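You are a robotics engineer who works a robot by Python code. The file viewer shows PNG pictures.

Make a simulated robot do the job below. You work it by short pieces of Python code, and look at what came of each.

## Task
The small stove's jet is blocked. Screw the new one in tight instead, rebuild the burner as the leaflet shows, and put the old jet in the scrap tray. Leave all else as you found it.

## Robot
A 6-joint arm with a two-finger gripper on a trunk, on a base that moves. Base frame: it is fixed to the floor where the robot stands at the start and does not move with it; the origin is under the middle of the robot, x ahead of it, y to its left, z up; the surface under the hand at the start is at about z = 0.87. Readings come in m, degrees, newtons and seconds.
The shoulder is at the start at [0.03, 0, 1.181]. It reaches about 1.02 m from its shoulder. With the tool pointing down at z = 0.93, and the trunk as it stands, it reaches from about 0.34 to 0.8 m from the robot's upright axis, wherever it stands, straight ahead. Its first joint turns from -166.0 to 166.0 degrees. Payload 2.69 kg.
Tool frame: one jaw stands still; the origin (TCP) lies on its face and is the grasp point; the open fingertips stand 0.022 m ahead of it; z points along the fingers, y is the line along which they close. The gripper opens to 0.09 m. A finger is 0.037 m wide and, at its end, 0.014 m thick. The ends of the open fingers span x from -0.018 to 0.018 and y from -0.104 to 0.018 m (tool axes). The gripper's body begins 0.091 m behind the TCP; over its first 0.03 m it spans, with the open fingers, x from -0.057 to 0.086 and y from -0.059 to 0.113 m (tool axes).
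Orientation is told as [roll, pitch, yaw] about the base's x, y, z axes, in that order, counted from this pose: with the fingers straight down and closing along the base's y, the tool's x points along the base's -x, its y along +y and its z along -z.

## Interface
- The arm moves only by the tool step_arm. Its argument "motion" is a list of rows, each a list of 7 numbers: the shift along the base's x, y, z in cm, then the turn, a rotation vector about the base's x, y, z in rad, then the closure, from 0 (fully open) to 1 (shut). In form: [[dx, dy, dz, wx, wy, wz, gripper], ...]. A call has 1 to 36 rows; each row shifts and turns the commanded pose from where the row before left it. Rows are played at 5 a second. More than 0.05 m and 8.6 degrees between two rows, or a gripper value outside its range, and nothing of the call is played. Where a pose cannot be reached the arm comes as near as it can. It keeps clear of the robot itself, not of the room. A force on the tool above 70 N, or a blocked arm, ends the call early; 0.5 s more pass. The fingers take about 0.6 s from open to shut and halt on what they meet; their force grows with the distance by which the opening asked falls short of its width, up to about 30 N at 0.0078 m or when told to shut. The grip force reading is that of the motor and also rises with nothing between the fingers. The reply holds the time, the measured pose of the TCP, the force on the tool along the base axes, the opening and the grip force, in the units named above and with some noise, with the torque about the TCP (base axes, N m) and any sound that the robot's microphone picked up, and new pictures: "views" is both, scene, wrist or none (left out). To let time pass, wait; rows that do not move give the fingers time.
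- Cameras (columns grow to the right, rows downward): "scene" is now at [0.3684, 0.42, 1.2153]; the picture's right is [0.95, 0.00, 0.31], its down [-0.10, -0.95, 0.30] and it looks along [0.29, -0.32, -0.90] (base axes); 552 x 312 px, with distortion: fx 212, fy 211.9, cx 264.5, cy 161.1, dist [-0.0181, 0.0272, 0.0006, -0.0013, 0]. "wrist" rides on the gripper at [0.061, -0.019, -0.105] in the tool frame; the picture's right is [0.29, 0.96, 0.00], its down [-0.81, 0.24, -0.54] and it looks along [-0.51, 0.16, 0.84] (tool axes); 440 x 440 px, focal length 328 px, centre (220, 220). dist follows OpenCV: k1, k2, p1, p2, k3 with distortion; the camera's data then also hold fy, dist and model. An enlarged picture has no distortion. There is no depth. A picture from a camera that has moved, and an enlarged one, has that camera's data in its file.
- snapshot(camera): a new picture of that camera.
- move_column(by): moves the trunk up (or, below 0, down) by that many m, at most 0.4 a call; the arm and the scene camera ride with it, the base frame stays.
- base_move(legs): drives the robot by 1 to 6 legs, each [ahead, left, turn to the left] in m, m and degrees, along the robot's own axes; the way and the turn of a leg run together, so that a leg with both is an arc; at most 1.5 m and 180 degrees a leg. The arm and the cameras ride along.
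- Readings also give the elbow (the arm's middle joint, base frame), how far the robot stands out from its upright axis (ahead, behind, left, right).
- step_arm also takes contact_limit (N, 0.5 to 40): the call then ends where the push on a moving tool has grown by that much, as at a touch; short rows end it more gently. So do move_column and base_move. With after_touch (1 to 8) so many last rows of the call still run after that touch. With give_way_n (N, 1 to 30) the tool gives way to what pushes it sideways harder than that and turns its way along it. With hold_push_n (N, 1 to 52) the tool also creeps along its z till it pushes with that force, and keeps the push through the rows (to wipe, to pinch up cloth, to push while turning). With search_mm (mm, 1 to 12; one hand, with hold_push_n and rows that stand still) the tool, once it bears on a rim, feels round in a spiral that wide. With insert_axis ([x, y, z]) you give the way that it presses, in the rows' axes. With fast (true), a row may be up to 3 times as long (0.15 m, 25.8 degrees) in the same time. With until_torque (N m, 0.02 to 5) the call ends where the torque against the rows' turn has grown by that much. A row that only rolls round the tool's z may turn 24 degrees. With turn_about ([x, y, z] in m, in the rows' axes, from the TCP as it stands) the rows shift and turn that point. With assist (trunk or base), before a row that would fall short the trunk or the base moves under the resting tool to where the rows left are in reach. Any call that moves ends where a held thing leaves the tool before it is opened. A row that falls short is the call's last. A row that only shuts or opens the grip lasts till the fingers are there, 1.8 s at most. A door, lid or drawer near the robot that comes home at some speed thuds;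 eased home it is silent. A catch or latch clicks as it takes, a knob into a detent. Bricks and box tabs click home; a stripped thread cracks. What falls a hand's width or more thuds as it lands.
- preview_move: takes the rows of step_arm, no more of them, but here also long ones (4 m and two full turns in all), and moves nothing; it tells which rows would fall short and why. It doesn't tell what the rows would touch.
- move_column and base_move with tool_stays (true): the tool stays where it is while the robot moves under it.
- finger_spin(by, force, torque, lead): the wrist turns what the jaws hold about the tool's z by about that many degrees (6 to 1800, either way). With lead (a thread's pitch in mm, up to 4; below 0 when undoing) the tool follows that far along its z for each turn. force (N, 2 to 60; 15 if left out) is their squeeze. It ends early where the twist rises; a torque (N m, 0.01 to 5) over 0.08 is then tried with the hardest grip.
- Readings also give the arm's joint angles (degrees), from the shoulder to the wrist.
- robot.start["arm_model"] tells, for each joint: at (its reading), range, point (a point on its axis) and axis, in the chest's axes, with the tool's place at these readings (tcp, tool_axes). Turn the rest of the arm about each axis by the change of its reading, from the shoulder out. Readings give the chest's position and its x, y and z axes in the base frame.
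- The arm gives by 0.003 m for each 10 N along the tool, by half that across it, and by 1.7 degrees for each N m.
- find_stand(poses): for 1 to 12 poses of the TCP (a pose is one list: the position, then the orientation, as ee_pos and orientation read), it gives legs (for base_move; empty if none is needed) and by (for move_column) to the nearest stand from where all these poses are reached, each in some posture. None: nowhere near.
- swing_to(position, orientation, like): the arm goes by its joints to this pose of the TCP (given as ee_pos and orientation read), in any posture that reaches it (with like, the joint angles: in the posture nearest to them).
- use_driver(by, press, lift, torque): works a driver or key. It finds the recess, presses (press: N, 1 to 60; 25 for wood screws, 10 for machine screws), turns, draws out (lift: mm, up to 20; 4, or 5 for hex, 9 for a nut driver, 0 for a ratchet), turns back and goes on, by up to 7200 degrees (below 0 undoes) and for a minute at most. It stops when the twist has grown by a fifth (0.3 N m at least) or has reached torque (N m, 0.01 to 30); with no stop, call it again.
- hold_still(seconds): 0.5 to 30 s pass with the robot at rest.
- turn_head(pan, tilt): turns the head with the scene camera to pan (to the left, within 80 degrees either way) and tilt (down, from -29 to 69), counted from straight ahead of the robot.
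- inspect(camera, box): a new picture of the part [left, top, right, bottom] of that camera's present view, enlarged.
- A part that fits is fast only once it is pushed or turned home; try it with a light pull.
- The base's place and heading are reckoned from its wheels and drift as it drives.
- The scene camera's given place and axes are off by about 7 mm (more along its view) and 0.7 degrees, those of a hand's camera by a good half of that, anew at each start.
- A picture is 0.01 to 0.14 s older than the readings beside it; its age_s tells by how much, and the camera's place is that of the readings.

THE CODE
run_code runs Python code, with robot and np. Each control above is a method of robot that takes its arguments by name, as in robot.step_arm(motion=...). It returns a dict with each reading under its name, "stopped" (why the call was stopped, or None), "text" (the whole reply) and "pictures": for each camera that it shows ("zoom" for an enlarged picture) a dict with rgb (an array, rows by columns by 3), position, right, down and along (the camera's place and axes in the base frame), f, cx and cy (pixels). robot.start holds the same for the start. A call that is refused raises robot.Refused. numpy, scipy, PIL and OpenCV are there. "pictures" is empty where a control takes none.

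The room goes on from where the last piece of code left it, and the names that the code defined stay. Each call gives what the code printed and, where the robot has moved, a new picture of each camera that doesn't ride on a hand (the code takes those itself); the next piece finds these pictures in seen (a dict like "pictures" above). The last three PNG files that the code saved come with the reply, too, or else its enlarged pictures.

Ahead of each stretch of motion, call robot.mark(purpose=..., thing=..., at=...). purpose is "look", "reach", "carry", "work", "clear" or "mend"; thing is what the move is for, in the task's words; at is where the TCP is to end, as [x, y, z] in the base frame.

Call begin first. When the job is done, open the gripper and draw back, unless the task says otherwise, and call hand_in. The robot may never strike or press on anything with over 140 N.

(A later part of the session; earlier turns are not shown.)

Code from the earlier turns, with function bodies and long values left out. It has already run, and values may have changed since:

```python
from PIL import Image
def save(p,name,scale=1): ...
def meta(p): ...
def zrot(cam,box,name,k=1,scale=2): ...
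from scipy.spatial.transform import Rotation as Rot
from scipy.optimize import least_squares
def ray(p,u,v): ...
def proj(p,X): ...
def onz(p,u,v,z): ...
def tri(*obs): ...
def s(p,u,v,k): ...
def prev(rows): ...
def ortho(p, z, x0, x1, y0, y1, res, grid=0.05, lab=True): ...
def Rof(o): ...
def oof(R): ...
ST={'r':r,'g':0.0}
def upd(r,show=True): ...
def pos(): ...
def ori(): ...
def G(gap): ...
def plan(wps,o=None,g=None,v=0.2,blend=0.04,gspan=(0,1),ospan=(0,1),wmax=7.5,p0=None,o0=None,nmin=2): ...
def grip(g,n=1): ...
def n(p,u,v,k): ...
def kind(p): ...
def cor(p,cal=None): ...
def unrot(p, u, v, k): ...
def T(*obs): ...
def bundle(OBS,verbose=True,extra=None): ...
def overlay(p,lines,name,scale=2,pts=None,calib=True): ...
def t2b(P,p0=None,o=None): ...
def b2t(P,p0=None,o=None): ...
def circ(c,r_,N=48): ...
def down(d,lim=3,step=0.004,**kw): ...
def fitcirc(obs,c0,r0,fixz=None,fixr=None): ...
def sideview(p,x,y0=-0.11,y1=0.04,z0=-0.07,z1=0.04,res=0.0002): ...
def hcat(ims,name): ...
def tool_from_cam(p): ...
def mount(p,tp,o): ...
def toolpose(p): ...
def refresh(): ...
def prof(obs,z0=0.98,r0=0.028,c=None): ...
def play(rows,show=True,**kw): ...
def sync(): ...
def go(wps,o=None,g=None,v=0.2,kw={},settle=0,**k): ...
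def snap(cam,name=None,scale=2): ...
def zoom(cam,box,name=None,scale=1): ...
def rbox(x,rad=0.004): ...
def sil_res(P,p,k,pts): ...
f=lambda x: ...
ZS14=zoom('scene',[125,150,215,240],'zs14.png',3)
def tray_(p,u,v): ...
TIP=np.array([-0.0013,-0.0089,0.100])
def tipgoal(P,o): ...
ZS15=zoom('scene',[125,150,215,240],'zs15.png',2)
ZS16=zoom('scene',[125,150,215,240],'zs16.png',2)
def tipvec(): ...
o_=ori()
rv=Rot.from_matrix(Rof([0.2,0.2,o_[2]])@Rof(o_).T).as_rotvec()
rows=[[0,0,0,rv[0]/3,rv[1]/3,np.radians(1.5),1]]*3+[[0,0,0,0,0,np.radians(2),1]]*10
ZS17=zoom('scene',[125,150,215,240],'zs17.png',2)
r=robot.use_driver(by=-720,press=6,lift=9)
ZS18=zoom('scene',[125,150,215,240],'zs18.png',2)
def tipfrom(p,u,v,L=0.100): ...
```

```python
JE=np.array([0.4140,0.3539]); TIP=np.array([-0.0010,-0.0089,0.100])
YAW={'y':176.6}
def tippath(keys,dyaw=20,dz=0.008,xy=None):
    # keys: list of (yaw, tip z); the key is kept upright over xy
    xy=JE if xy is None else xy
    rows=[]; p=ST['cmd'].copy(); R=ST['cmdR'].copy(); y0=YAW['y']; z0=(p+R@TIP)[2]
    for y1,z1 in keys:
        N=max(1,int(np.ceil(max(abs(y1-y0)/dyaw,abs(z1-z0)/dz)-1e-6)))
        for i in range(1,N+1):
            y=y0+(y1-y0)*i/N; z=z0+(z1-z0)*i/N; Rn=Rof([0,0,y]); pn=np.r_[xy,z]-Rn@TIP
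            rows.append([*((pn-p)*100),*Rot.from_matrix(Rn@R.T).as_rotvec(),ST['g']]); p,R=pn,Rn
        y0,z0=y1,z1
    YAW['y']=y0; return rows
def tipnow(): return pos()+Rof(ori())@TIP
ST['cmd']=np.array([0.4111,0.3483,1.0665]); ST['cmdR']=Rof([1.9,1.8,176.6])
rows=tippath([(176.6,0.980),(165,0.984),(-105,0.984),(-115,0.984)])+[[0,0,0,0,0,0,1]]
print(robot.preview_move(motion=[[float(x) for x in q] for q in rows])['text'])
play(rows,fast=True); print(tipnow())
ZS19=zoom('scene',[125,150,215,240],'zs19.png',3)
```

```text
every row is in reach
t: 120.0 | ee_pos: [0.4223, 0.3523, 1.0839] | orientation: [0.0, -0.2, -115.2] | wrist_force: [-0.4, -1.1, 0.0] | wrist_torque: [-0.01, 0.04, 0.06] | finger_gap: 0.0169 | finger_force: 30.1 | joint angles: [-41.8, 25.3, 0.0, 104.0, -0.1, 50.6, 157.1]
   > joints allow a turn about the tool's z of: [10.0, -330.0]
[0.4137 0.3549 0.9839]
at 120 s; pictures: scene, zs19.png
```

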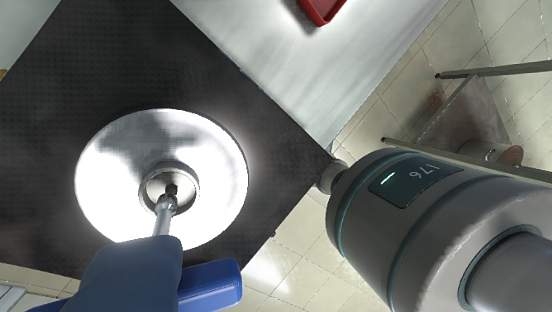

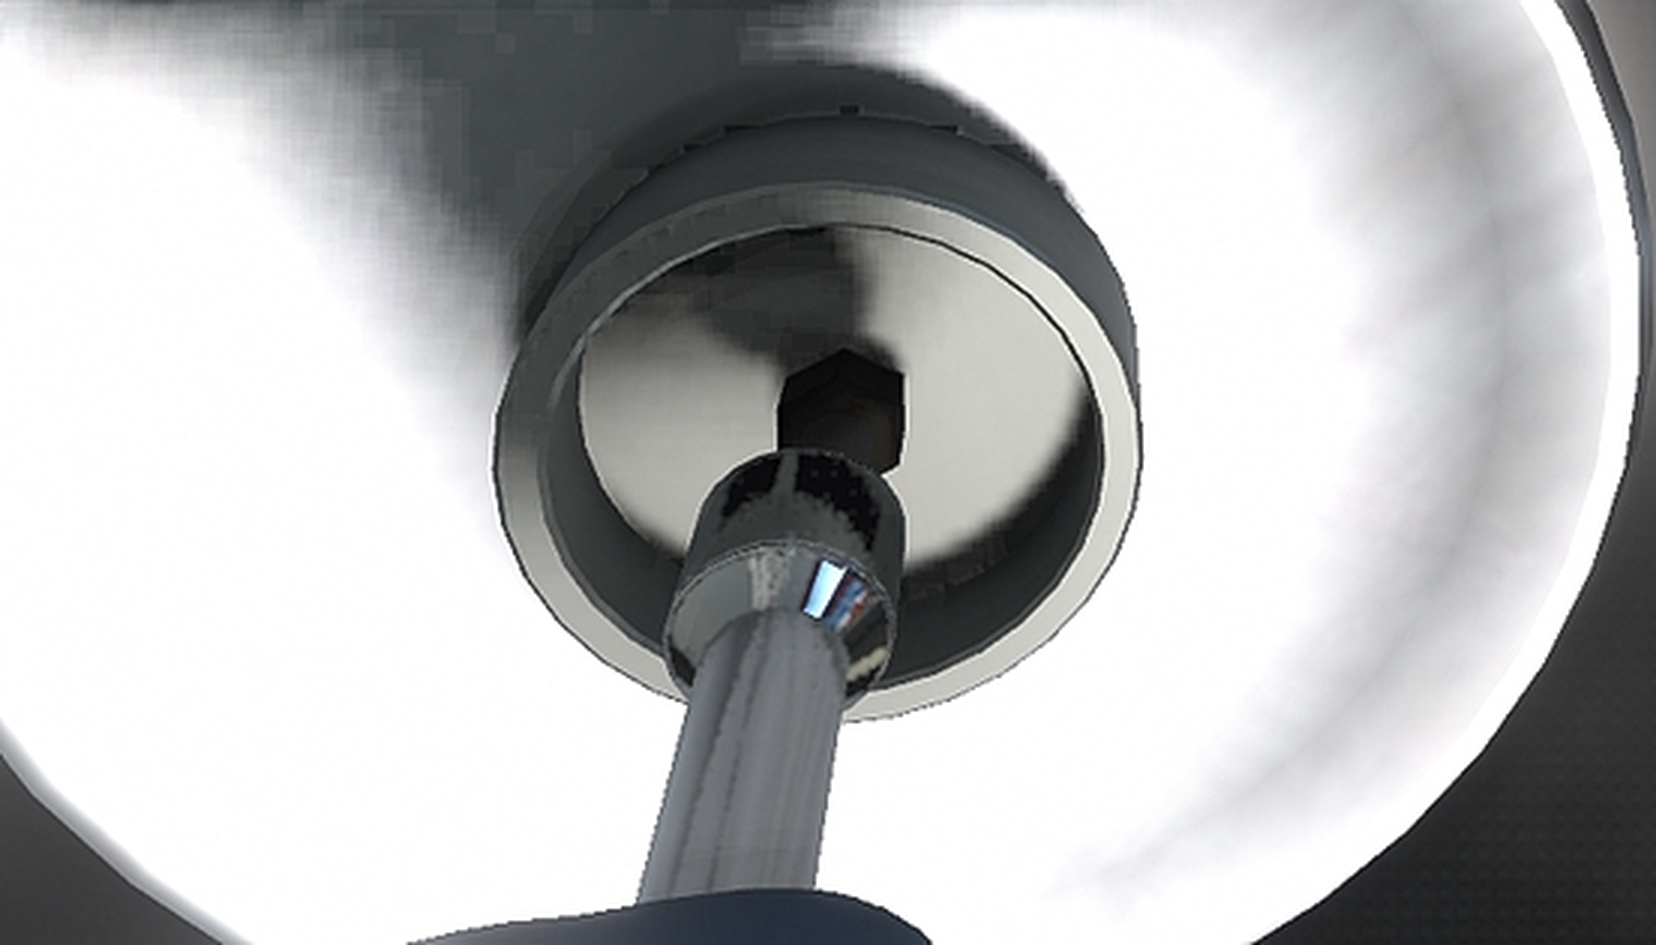

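```python
x,e=fitcirc([(ZS19,3,[(540,460),(590,330),(700,250),(850,224),(1000,270),(1090,380),(1100,480),(1040,600),(930,672),(620,632),(555,545)])],[0.414,0.353,0.972],0.022,fixz=0.972); print(x,e)
tp=onz(cor(ZS19),800/3,530/3,0.984); print('tip',tp,'off',tp[:2]-x[:2], 'in tool',np.r_[tp[:2]-x[:2],0]@Rof(ori()))
for z,pts in ((0.957,[(785,377),(845,348),(903,375)]),(0.965,[(778,410),(842,387),(904,410),(899,462)])):
  for u,v in pts:
    P=onz(cor(ZS19),u/3,v/3,z); dd=P[:2]-x[:2]; print(z,np.round(dd*1000,1),np.round(np.hypot(*dd[:2])*1000,1),np.round(np.degrees(np.arctan2(dd[1],dd[0]))%60))
def hexang(p,k,pts,z):
    P=np.array([onz(cor(p),u/k,v/k,z)[:2] for u,v in pts]); d=np.diff(P,axis=0); return np.round(np.degrees(np.arctan2(d[:,1],d[:,0]))%60,1), np.round(np.linalg.norm(d,axis=1)*1000,1)
print(hexang(ZS19,3,[(785,377),(845,348),(903,375)],0.957),hexang(ZS19,3,[(778,410),(842,387),(904,410),(899,462)],0.965))
print(hexang(ZS14,3,[(786,322),(793,376),(851,398),(905,363),(908,312)],0.965))
```

```text
[0.4142 0.355  0.972  0.0225] [-0.1 -0.1 -0.1 -0.   0.2  0.1 -0.1 -0.1 -0.1  0.3  0.1]
tip [0.415 0.356 0.984] off [0.0008 0.001 ] in tool [ 0.0012  0.0003 -0.    ]
0.957 [4.4 3.5] 5.6 38.0
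0.957 [ 4.  -2.4] 4.6 30.0
0.957 [-1. -5.] 5.1 18.0
0.965 [4.5 3. ] 5.4 34.0
0.965 [ 3.5 -2.5] 4.3 24.0
0.965 [-1.3 -5.6] 5.7 17.0
0.965 [-5.4 -2.5] 5.9 25.0
(array([26.4, 28. ]), array([5.8, 5.7])) (array([19.5, 32.7, 22.9]), array([5.6, 5.7, 5.2]))
(array([21.8, 21. , 22.8, 13.5]), array([5.6, 5.6, 6. , 5.3]))
at 120 s; pictures: none, as the robot has not moved
```

```python
TIP=np.array([-0.0003,-0.0085,0.100])
play(tippath([(-123,0.973)],dyaw=8)); print(tipnow())
r=down(0.02,lim=3,step=0.004); print(tipnow())
ZS20=zoom('scene',[125,150,215,240],'zs20.png',2)
```

```text
t: 120.9 | ee_pos: [0.4231, 0.3504, 1.0728] | orientation: [0.0, -0.3, -123.1] | wrist_force: [-0.1, 0.9, -1.2] | wrist_torque: [-0.01, -0.02, 0.01] | finger_gap: 0.0169 | finger_force: 29.8 | joint angles: [-41.8, 26.2, 0.0, 104.7, -0.1, 49.2, 164.9]
   > joints allow a turn about the tool's z of: [0.0, -330.0]
[0.4155 0.3544 0.9728]
t: 122.6 | ee_pos: [0.423, 0.3497, 1.0554] | orientation: [-0.1, -0.2, -123.0] | wrist_force: [-0.5, 0.8, -1.7] | wrist_torque: [0.06, 0.05, 0.02] | finger_gap: 0.0169 | finger_force: 30.4 | joint angles: [-41.8, 27.5, 0.0, 105.6, 0.1, 47.0, 164.7] | stopped: stopped in row 5: the force on the tool changed by as much as was asked; the commanded pose now lies on the row's line, as far along as the tool got
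   > joints allow a turn about the tool's z of: [0.0, -330.0]
   > stopped in row 5: the force on the tool changed by as much as was asked; the commanded pose now lies on the row's line, as far along as the tool got
[0.4154 0.3539 0.9554]
at 123 s; pictures: scene, zs20.png
```

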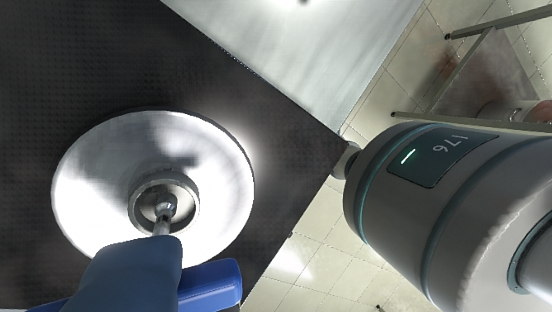

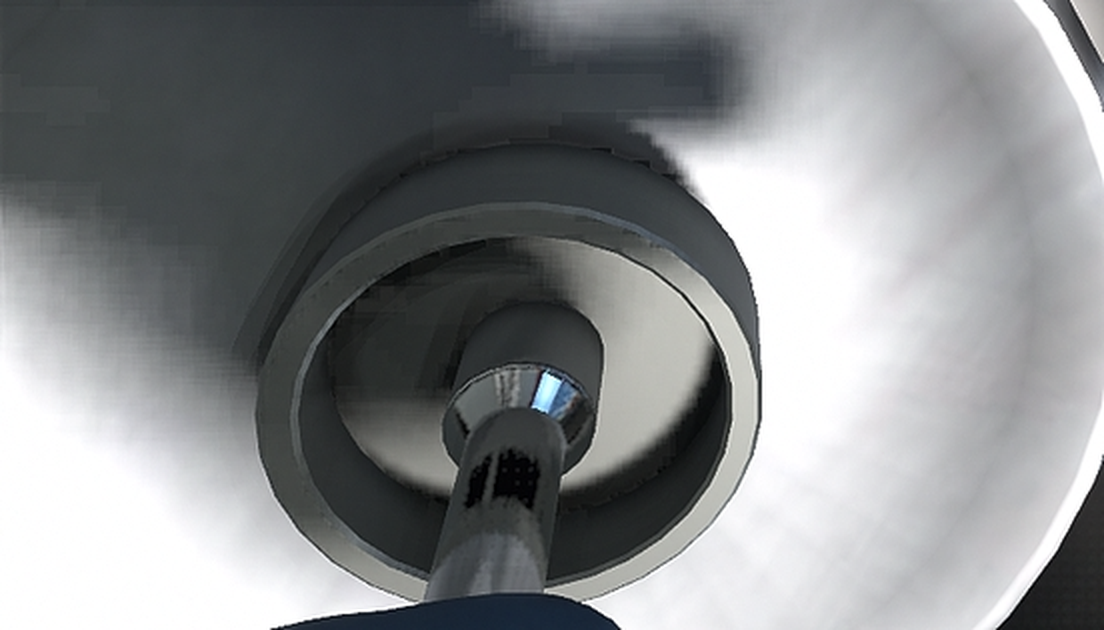

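```python
rows=tippath([(-115,0.9562)],dyaw=4)+tippath([(195,0.9572)],dyaw=14)+tippath([(203,0.9572)],dyaw=8)
r=play(rows,fast=True,until_torque=0.9); print(tipnow())
ZS21=zoom('scene',[125,150,215,240],'zs21.png',2)
```

```text
Traceback (most recent call last):
  File "code44", line 3, in <module>
    r=play(rows,fast=True,until_torque=0.9); print(tipnow())
  File "code22", line 7, in play
    r=robot.step_arm(motion=ch,**kw); ST['g']=ch[-1][6]
Refused: row 26 steps farther than a row can; nothing moved
at 123 s; pictures: scene
```

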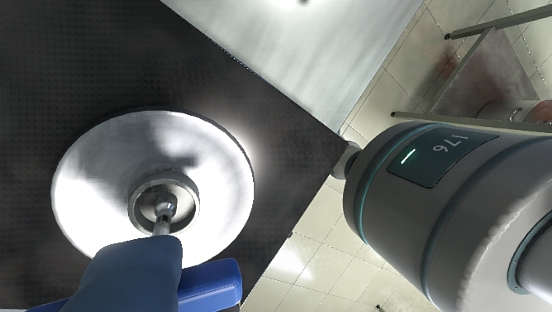

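```python
YAW['y']=-123
rows=tippath([(-119,0.9562),(-111,0.9562),(195,0.9572),(203,0.9572)],dyaw=14)
print(np.round(np.array(rows)[[0,1,2,-2,-1]],3))
r=play(rows,fast=True,until_torque=0.9); print(tipnow())
ZS21=zoom('scene',[125,150,215,240],'zs21.png',2)
```

```text
[[-0.142  0.034  0.08   0.002 -0.003  0.07   1.   ]
 [ 0.046  0.109  0.     0.     0.     0.14   1.   ]
 [ 0.043  0.201  0.005  0.     0.     0.243  1.   ]
 [ 0.203  0.036  0.005  0.     0.     0.243  1.   ]
 [ 0.111  0.043  0.     0.     0.     0.14   1.   ]]
t: 127.9 | ee_pos: [0.4172, 0.3467, 1.0571] | orientation: [0.3, 0.5, -157.2] | wrist_force: [2.2, -2.3, 0.9] | wrist_torque: [-0.18, -0.16, -0.04] | finger_gap: 0.0169 | finger_force: 30.1 | joint angles: [-42.3, 26.4, 0.0, 107.3, -0.8, 45.8, -160.0]
   > joints allow a turn about the tool's z of: [330.0, -10.0]
[0.4146 0.3543 0.9571]
at 128 s; pictures: scene, zs21.png
```

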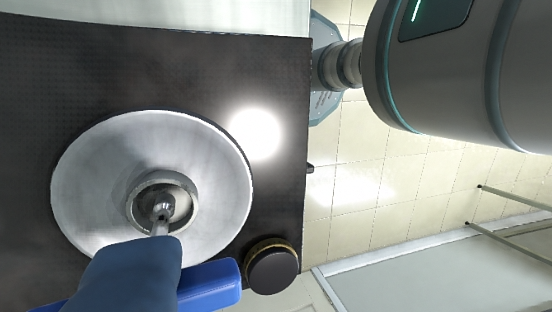

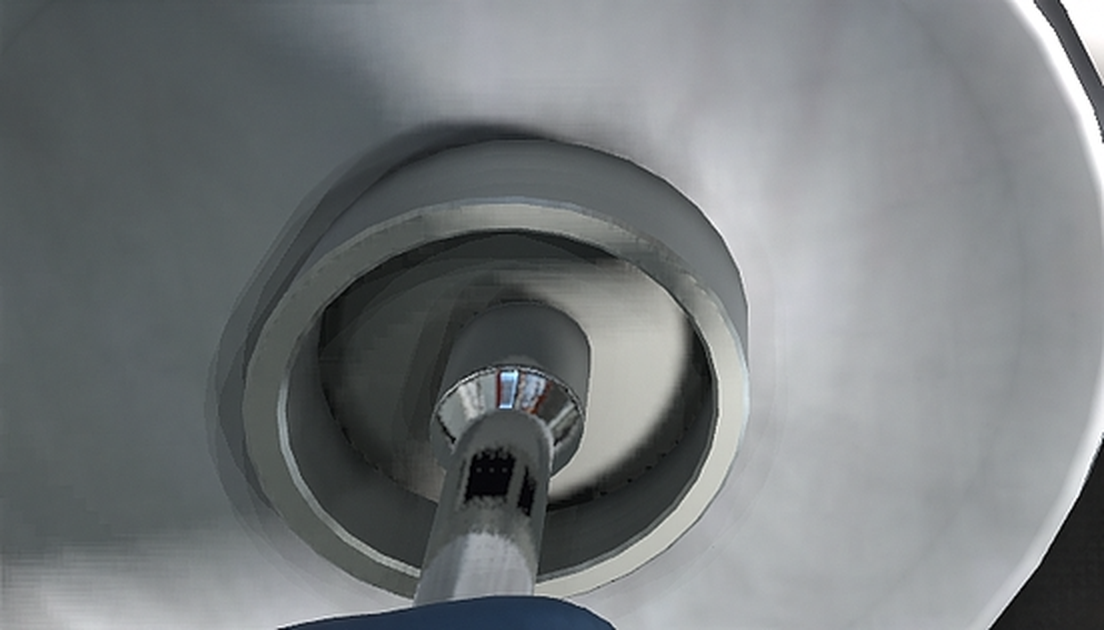

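```python
rows=tippath([(201,0.958),(201,0.976),(190,0.984),(-90,0.984),(-100,0.984)],dyaw=22)+[[0,0,0,0,0,0,1]]
play(rows,fast=True); print(tipnow())
ZS22=zoom('scene',[125,150,215,240],'zs22.png',3)
```

```text
t: 132.3 | ee_pos: [0.4205, 0.354, 1.0825] | orientation: [0.1, 0.1, -99.9] | wrist_force: [-0.4, -1.0, -1.0] | wrist_torque: [0.02, -0.02, 0.0] | finger_gap: 0.0169 | finger_force: 30.2 | joint angles: [-42.2, 25.2, 0.0, 104.3, -0.2, 50.1, 142.3]
   > joints allow a turn about the tool's z of: [30.0, -310.0]
[0.4123 0.3553 0.9825]
at 132 s; pictures: scene, zs22.png
```

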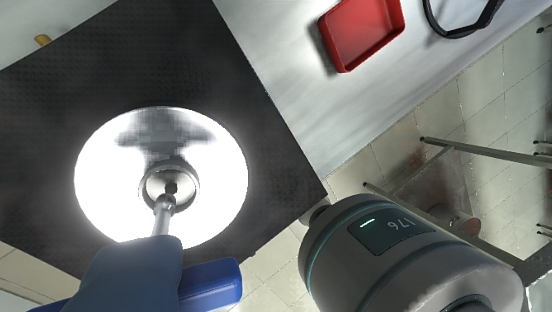

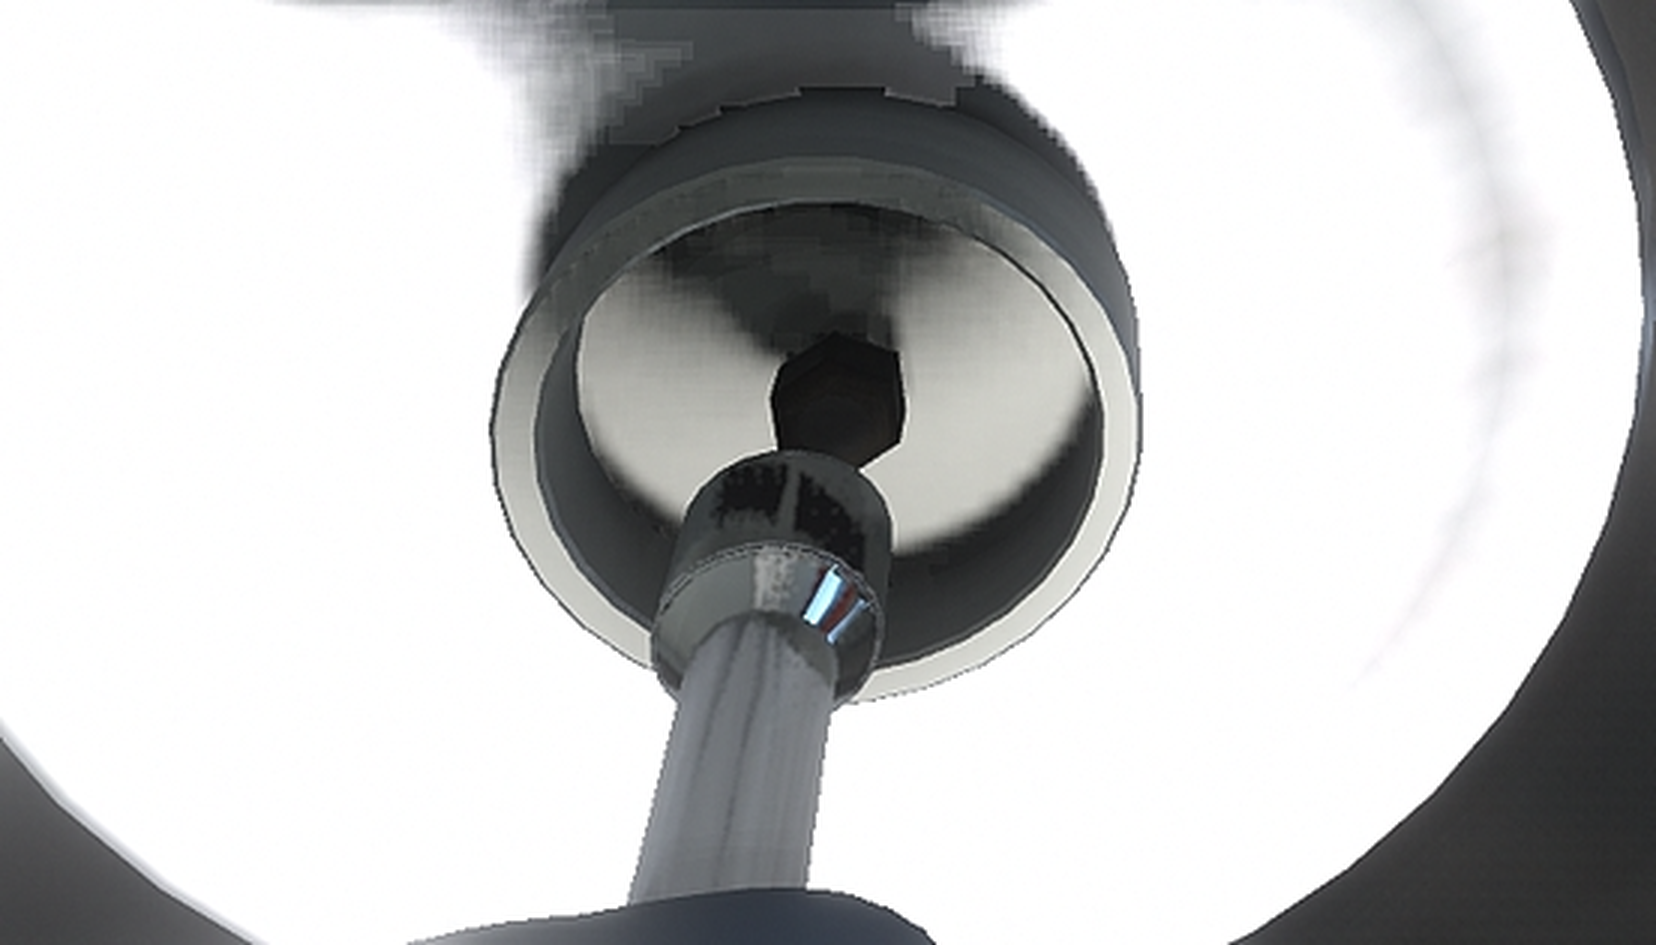

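```python
def crop(p,box,k,gamma=0.45):
    a=(255*(np.asarray(p['rgb']).astype(float)/255)**gamma).astype(np.uint8)
    im=Image.fromarray(a).crop(box); return im.resize((im.width*k,im.height*k),Image.BICUBIC)
hcat([crop(p,(245,80,315,170),8) for p in (ZS14,ZS19,ZS22)],'a.png')
def hexprism(c,z0,z1,a,R=0.0058,ch=0.0012):
    A=np.radians(a)+np.arange(6)*np.pi/3; u=np.stack([np.cos(A),np.sin(A)],1)
    return np.vstack([np.c_[c+R*u,np.full(6,z0)],np.c_[c+R*u,np.full(6,z1-ch)],np.c_[c+(R-ch)*u,np.full(6,z1)]])
def fitjet(p,k,rim,sil,a0,h=None):
    x,e=fitcirc([(p,k,rim)],[0.414,0.353,0.972],0.022,fixz=0.972)
    if h is None: f=lambda q: sil_res(hexprism(x[:2],q[0]-q[2],q[0],q[1],R=q[3]),p,k,sil); q0=[0.967,a0,0.011,0.0058]
    else: f=lambda q: sil_res(hexprism(x[:2],q[0]-h[0],q[0],q[1],R=h[1]),p,k,sil); q0=[0.967,a0]
    s_=least_squares(f,q0,x_scale=[1e-3,3,1e-3,1e-3][:len(q0)]); return x[:2],s_.x,np.round(s_.fun,1)
rim14=[(565,365),(620,220),(740,155),(850,144),(1000,200),(1085,330),(1060,460),(960,550),(650,540),(580,440)]
rim19=[(540,460),(590,330),(700,250),(850,224),(1000,270),(1090,380),(1100,480),(1040,600),(930,672),(620,632),(555,545)]
rim22=[(534,440),(580,315),(700,228),(850,202),(1000,250),(1090,360),(1101,450),(1040,580),(930,652),(615,610),(550,520)]
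print(fitjet(ZS14,3,rim14,[(793,376),(822,388),(851,398),(880,382),(905,363),(908,312),(903,280),(846,263),(815,278),(790,293),(785,322),(789,350)],23))
print(fitjet(ZS19,3,rim19,[(785,377),(815,362),(845,348),(875,361),(903,375),(904,410),(899,462),(778,410),(778,440),(886,471)],26))
print(fitjet(ZS22,3,rim22,[(782,365),(808,348),(836,331),(868,340),(898,350),(905,390),(901,442),(880,457),(771,400),(776,440)],50))
x,e=fitcirc([(ZS22,3,rim22)],[0.414,0.353,0.972],0.022,fixz=0.972); tp=onz(cor(ZS22),787/3,530/3,0.9835); print(x,'tip',tp,'off',tp[:2]-x[:2], 'in tool',np.r_[tp[:2]-x[:2],0]@Rof(ori()))
```

```text
(array([0.414, 0.354]), array([ 0.9661, 21.4389,  0.0078,  0.0059]), array([-1.6, -0.4,  2.9,  4.5,  4.4,  5.7,  4.1, -1.1, -2.8, -2.6, -6.1,
       -6.7]))
(array([0.4142, 0.355 ]), array([ 0.9671, 25.9567,  0.0077,  0.0058]), array([ 0.4, -0.3, -0.5,  0.2,  0.4,  0.6,  0.9, -0.9, -1.4,  0.7]))
(array([0.414 , 0.3545]), array([ 0.9686, 51.3968,  0.009 ,  0.0057]), array([-0.7, -1.5, -0.6,  0.7,  2. ,  1.8,  1.2,  0.4, -2.4, -0.7]))
[0.414  0.3545 0.972  0.0224] tip [0.4127 0.3571 0.9835] off [-0.0013  0.0026] in tool [ 0.0023 -0.0018 -0.    ]
at 132 s; pictures: a.png
```

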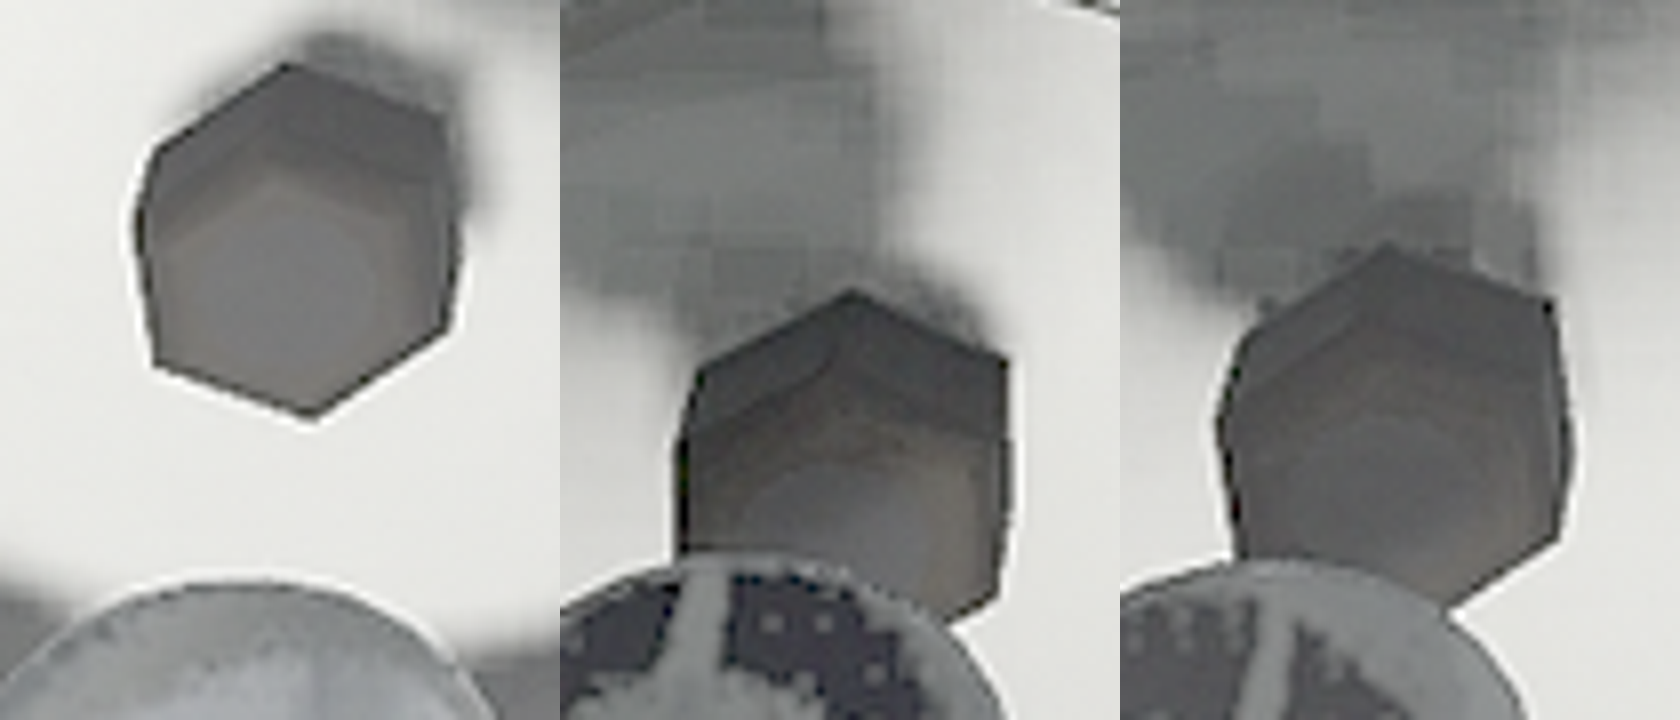

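```python
TIP=np.array([0.0008,-0.0086,0.100])
def stroke(zj,ya=-99,yb=203,name=None,up=0.985):
    play(tippath([(ya,zj+0.005)],dyaw=8),show=False); print('over',tipnow())
    r=down(zj+0.005-0.9535,lim=3,step=0.004,show=False); zb=tipnow()[2]; print('bottom',tipnow(),r['wrist_force'],bool(r['stopped']))
    if zb>zj-0.006: print('NOT ON'); return False
    r=play(tippath([(ya+8,zb+0.0008),(yb-8,zb+0.002),(yb,zb+0.002)],dyaw=16),fast=True,until_torque=0.9,show=False); print('end',tipnow(),r['wrist_force'],r['wrist_torque'],r['stopped'])
    if r['stopped']: return False
    r=play(tippath([(yb-2,zb+0.003),(yb-2,zj+0.008),(yb-14,up),(yb-292,up),(yb-302,up)],dyaw=22),fast=True,show=False); print('back',tipnow(),r['wrist_force'],r['stopped'])
    Z=zoom('scene',[125,150,215,240],name,3); return Z
ZS23=stroke(0.969,name='zs23.png')
if ZS23: ZS24=stroke(0.970,name='zs24.png')
```

```text
over [0.413  0.3543 0.9734]
bottom [0.4123 0.3532 0.9634] [1.3, 0.1, -1.1] True
NOT ON
at 134 s; pictures: scene
```

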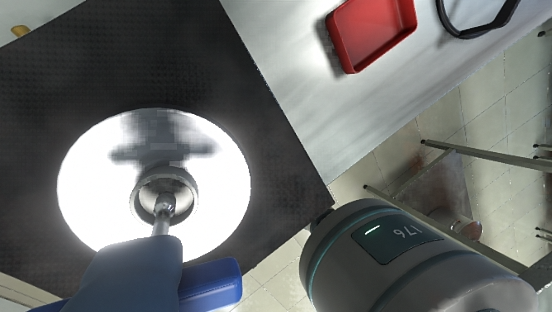

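```python
r=play([[0.06,0.03,-0.3,0,0,0,1]]*2+[[0,0,-0.2,0,0,0,1]]*2,contact_limit=5); print(tipnow())
ZS23=zoom('scene',[125,150,215,240],'zs23.png',2)
```

```text
t: 135.4 | ee_pos: [0.4207, 0.3518, 1.0633] | orientation: [0.3, -0.2, -99.3] | wrist_force: [-0.6, -0.2, 0.2] | wrist_torque: [-0.12, 0.03, 0.0] | finger_gap: 0.0169 | finger_force: 30.1 | joint angles: [-42.2, 26.8, 0.0, 105.2, -0.4, 47.8, 141.8] | stopped: stopped in row 2: the force on the tool changed by as much as was asked; the commanded pose now lies on the row's line, as far along as the tool got
   > joints allow a turn about the tool's z of: [30.0, -310.0]
   > stopped in row 2: the force on the tool changed by as much as was asked; the commanded pose now lies on the row's line, as far along as the tool got
[0.4128 0.3536 0.9633]
at 135 s; pictures: scene, zs23.png
```

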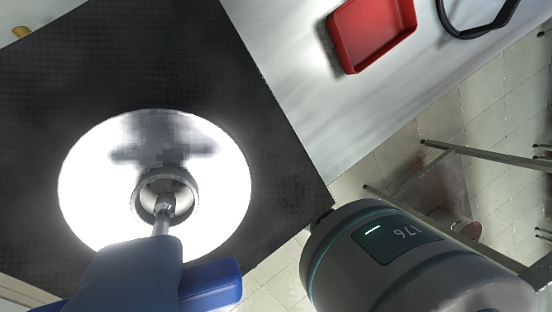

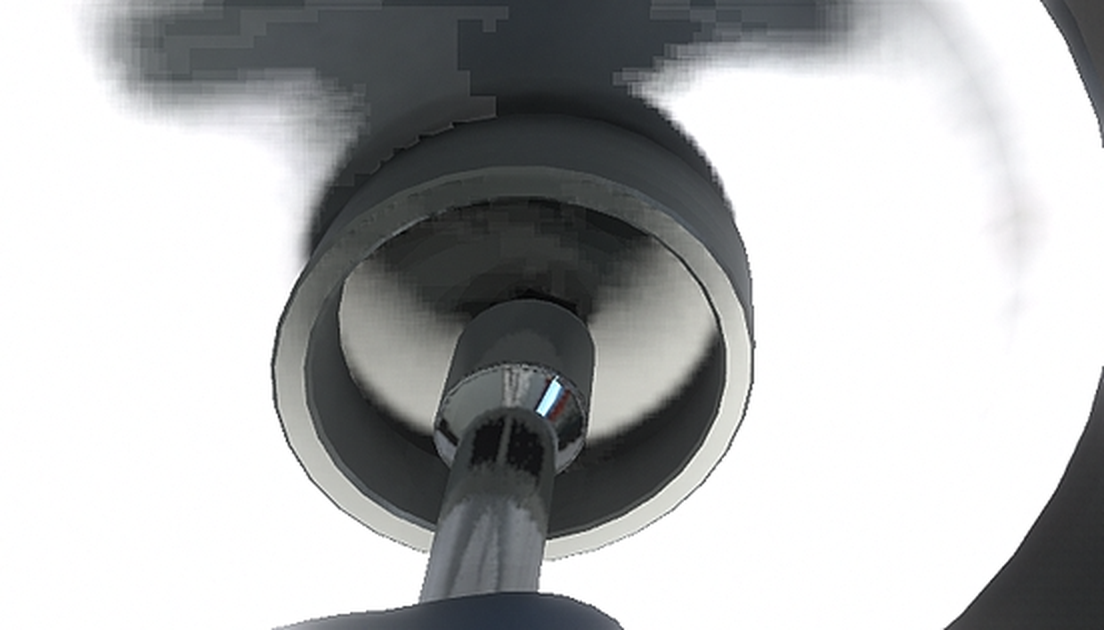

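```python
rows=[[0.06,-0.06,0,0,0,0,1],[0.04,-0.04,0,0,0,np.radians(1),1]]+[[0,0,0,0,0,np.radians(2),1]]*3
r=play(rows,hold_push_n=5,turn_about=tipvec()); print(tipnow())
```

```text
t: 136.9 | ee_pos: [0.4216, 0.3526, 1.057] | orientation: [0.2, 0.3, -92.1] | wrist_force: [-0.8, -0.3, -1.9] | wrist_torque: [-0.07, 0.07, -0.02] | finger_gap: 0.0169 | finger_force: 29.5 | joint angles: [-41.9, 27.4, 0.0, 105.6, 0.1, 46.7, 133.9]
   > joints allow a turn about the tool's z of: [30.0, -300.0]
[0.4134 0.3542 0.957 ]
at 137 s; pictures: scene
```

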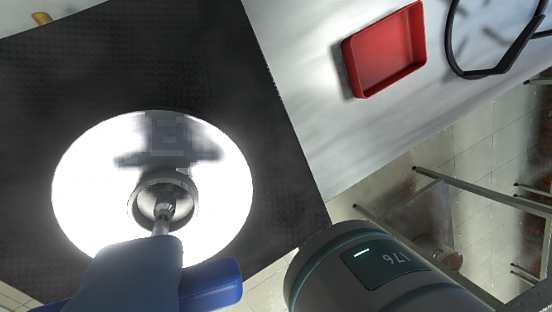

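```python
YAW['y']=-92.1; TIP=np.array([0.0012,-0.0086,0.100])
def turn_back(ya,zb,yb=203,name=None,up=0.981):
    r=play(tippath([(ya+8,zb+0.0005),(yb-8,zb+0.0015),(yb,zb+0.0015)],dyaw=16),fast=True,until_torque=0.9,show=False); print('end',tipnow(),r['wrist_force'],r['wrist_torque'],r['stopped'])
    if r['stopped']: return False
    r=play(tippath([(yb-1,zb+0.003),(yb-1,zb+0.016),(yb-14,up),(yb-290,up),(yb-300,up)],dyaw=22),fast=True,show=False); print('back',tipnow(),r['wrist_force'],r['stopped'])
    return zoom('scene',[125,150,215,240],name,3)
ZS24=turn_back(-92,0.957,name='zs24.png')
```

```text
end [0.4141 0.3539 0.9592] [0.5, 1.3, -0.5] [0.01, 0.01, 0.0] None
back [0.4138 0.3535 0.9826] [-0.3, -0.2, -0.4] None
at 146 s; pictures: scene, zs24.png
```

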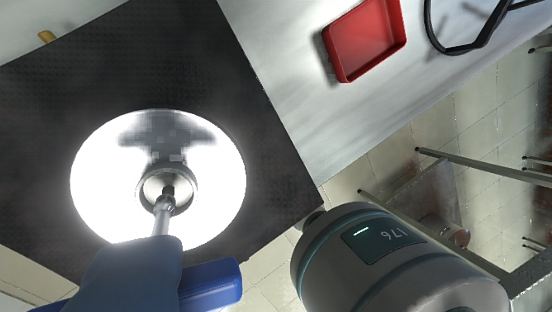

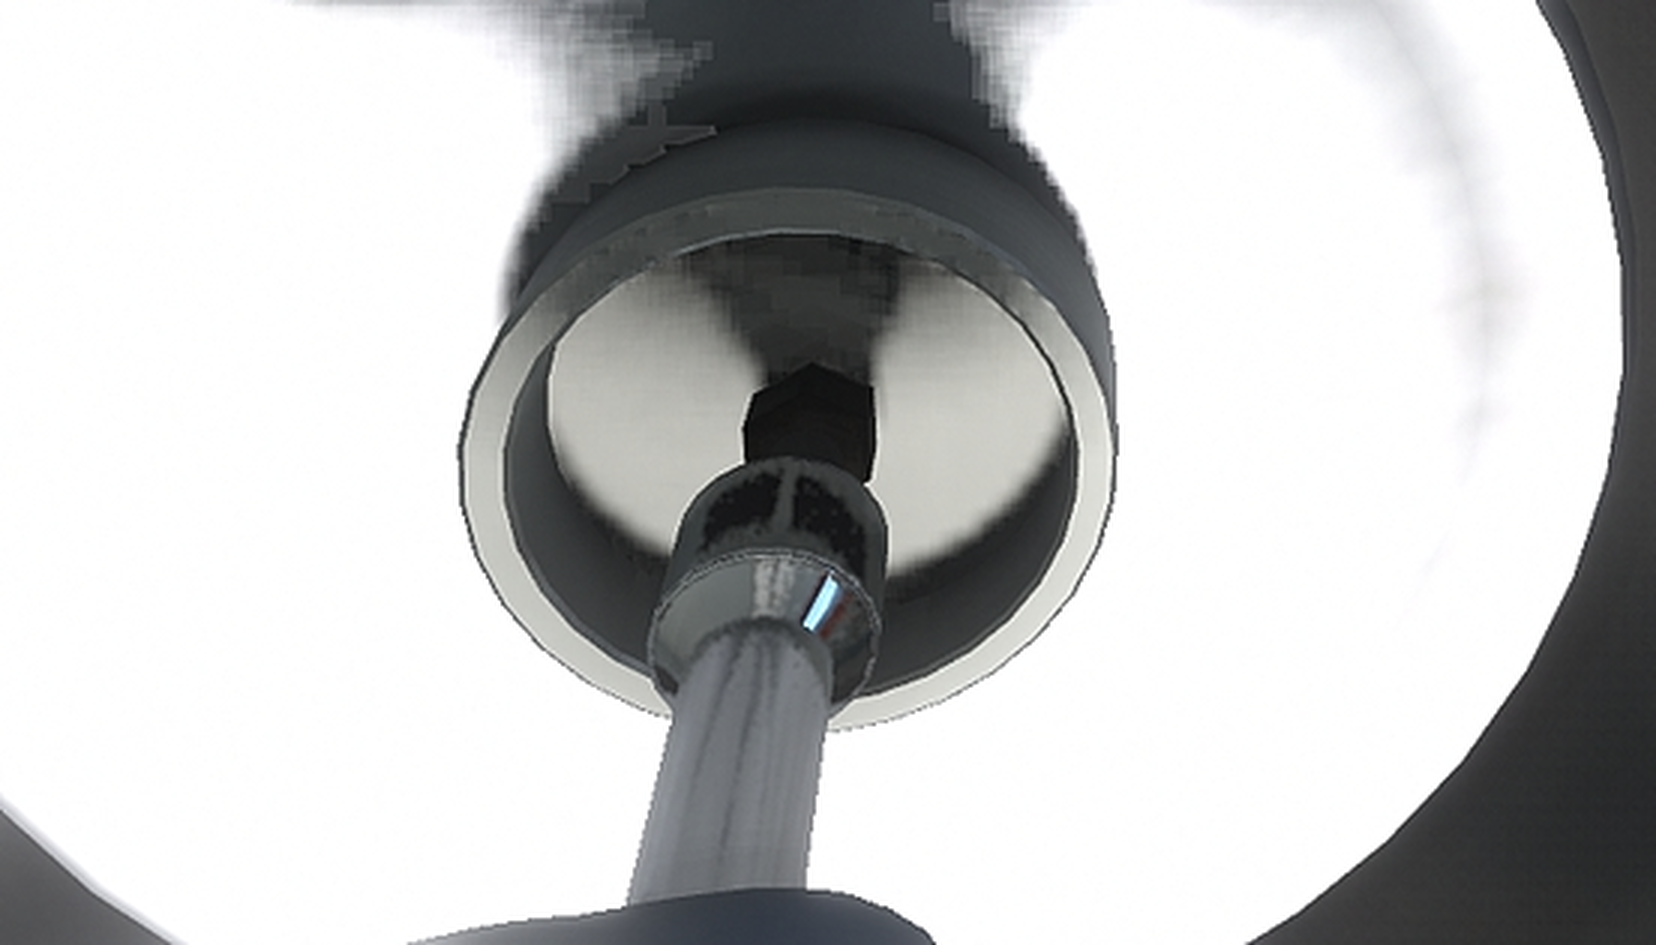

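```python
print(fitjet(ZS24,3,[(504,470),(550,345),(670,258),(820,231),(970,279),(1062,390),(1076,480),(1015,610),(900,682),(590,640),(520,550)],[(752,395),(782,378),(812,362),(842,374),(872,387),(876,430),(870,478),(744,430),(745,458)],53,h=(0.0085,0.0058)))
def engage(ya,ztop,zlow=0.953):
    play(tippath([(ya,ztop+0.005)],dyaw=8),show=False); print('over',tipnow())
    r=down(ztop+0.005-zlow,lim=4,step=0.004,show=False); zb=tipnow()[2]; print('touch',tipnow(),r['wrist_force'],r['wrist_torque'],bool(r['stopped']))
    if zb>ztop-0.003:
        rows=[[0,0,0,0,0,np.radians(2),1]]*4
        r=play(rows,hold_push_n=5,turn_about=tipvec(),show=False); YAW['y']=ya+8; zb=tipnow()[2]; print('pushed',tipnow(),r['wrist_force'],r['wrist_torque'])
    return zb
zb=engage(-96,0.9645)
if zb<0.9615: ZS25=turn_back(YAW['y'],zb,name='zs25.png')
```

```text
(array([0.4141, 0.3543]), array([ 0.9694, 45.4217]), array([ 0.4, -1.1, -0.2, -0.7,  0.5,  0.6,  0.4, -1.3, -1.9]))
over [0.4145 0.3535 0.9711]
touch [0.4151 0.3539 0.956 ] [-0.7, 0.5, -0.8] [0.08, 0.1, -0.01] True
end [0.4138 0.3528 0.9578] [0.3, 1.3, -2.1] [0.11, -0.13, -0.03] None
back [0.4142 0.3529 0.9813] [-0.8, 0.6, -0.9] None
at 157 s; pictures: scene, zs25.png
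```

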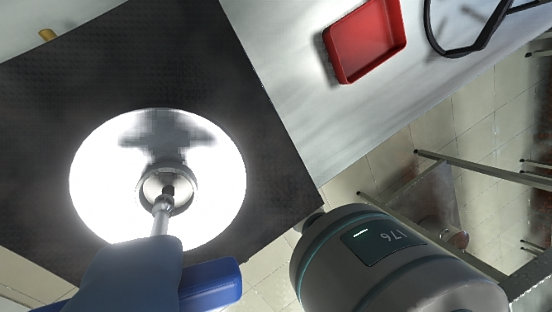

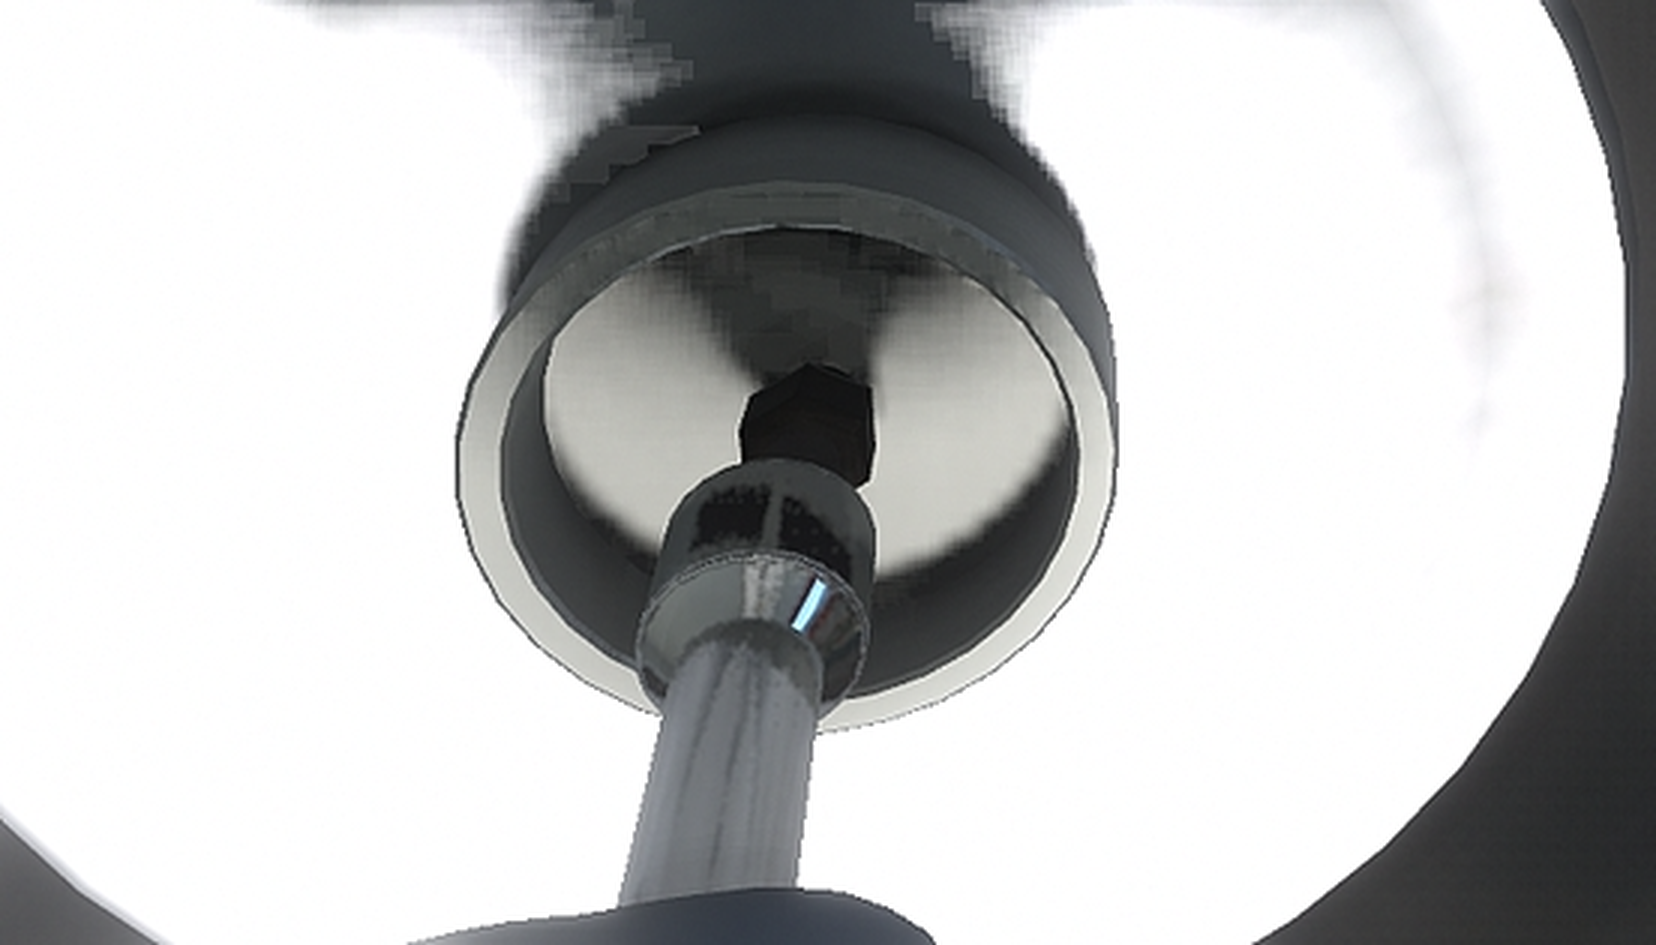

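```python
TIPE=np.array([0.0021,-0.0086,0.100]); TIPT=np.array([0.0006,-0.0086,0.100])
def cycle(ztop,name):
    global TIP
    TIP=TIPE; zb=engage(-99,ztop)
    if zb>ztop-0.003: return None
    TIP=TIPT; ya=YAW['y']; yb=203; up=0.984
    r=play(tippath([(ya+8,zb+0.001),(yb-8,zb+0.002),(yb,zb+0.002)],dyaw=16),fast=True,until_torque=0.9,show=False); print('end',tipnow(),r['wrist_force'],r['wrist_torque'],r['stopped'])
    if r['stopped']: return None
    TIP=TIPE
    r=play(tippath([(yb-1,zb+0.004),(yb-1,ztop+0.008),(yb-14,up),(yb-290,up),(yb-301,up)],dyaw=22),fast=True,show=False); print('back',tipnow(),r['wrist_force'],r['stopped'])
    return zoom('scene',[125,150,215,240],name,3)
ZS26=cycle(0.9652,'zs26.png')
hcat([crop(p,(235,60,315,180),6) for p in (ZS22,ZS24,ZS25,ZS26) if p],'a.png')
```

```text
over [0.4148 0.355  0.9707]
touch [0.4145 0.3544 0.956 ] [0.8, -1.0, -0.7] [-0.04, -0.12, 0.01] True
end [0.4143 0.3532 0.9584] [0.5, 1.8, 0.0] [0.07, -0.12, 0.0] None
back [0.4122 0.3534 0.9867] [0.1, 0.4, -0.9] None
at 168 s; pictures: scene, zs26.png, a.png
```

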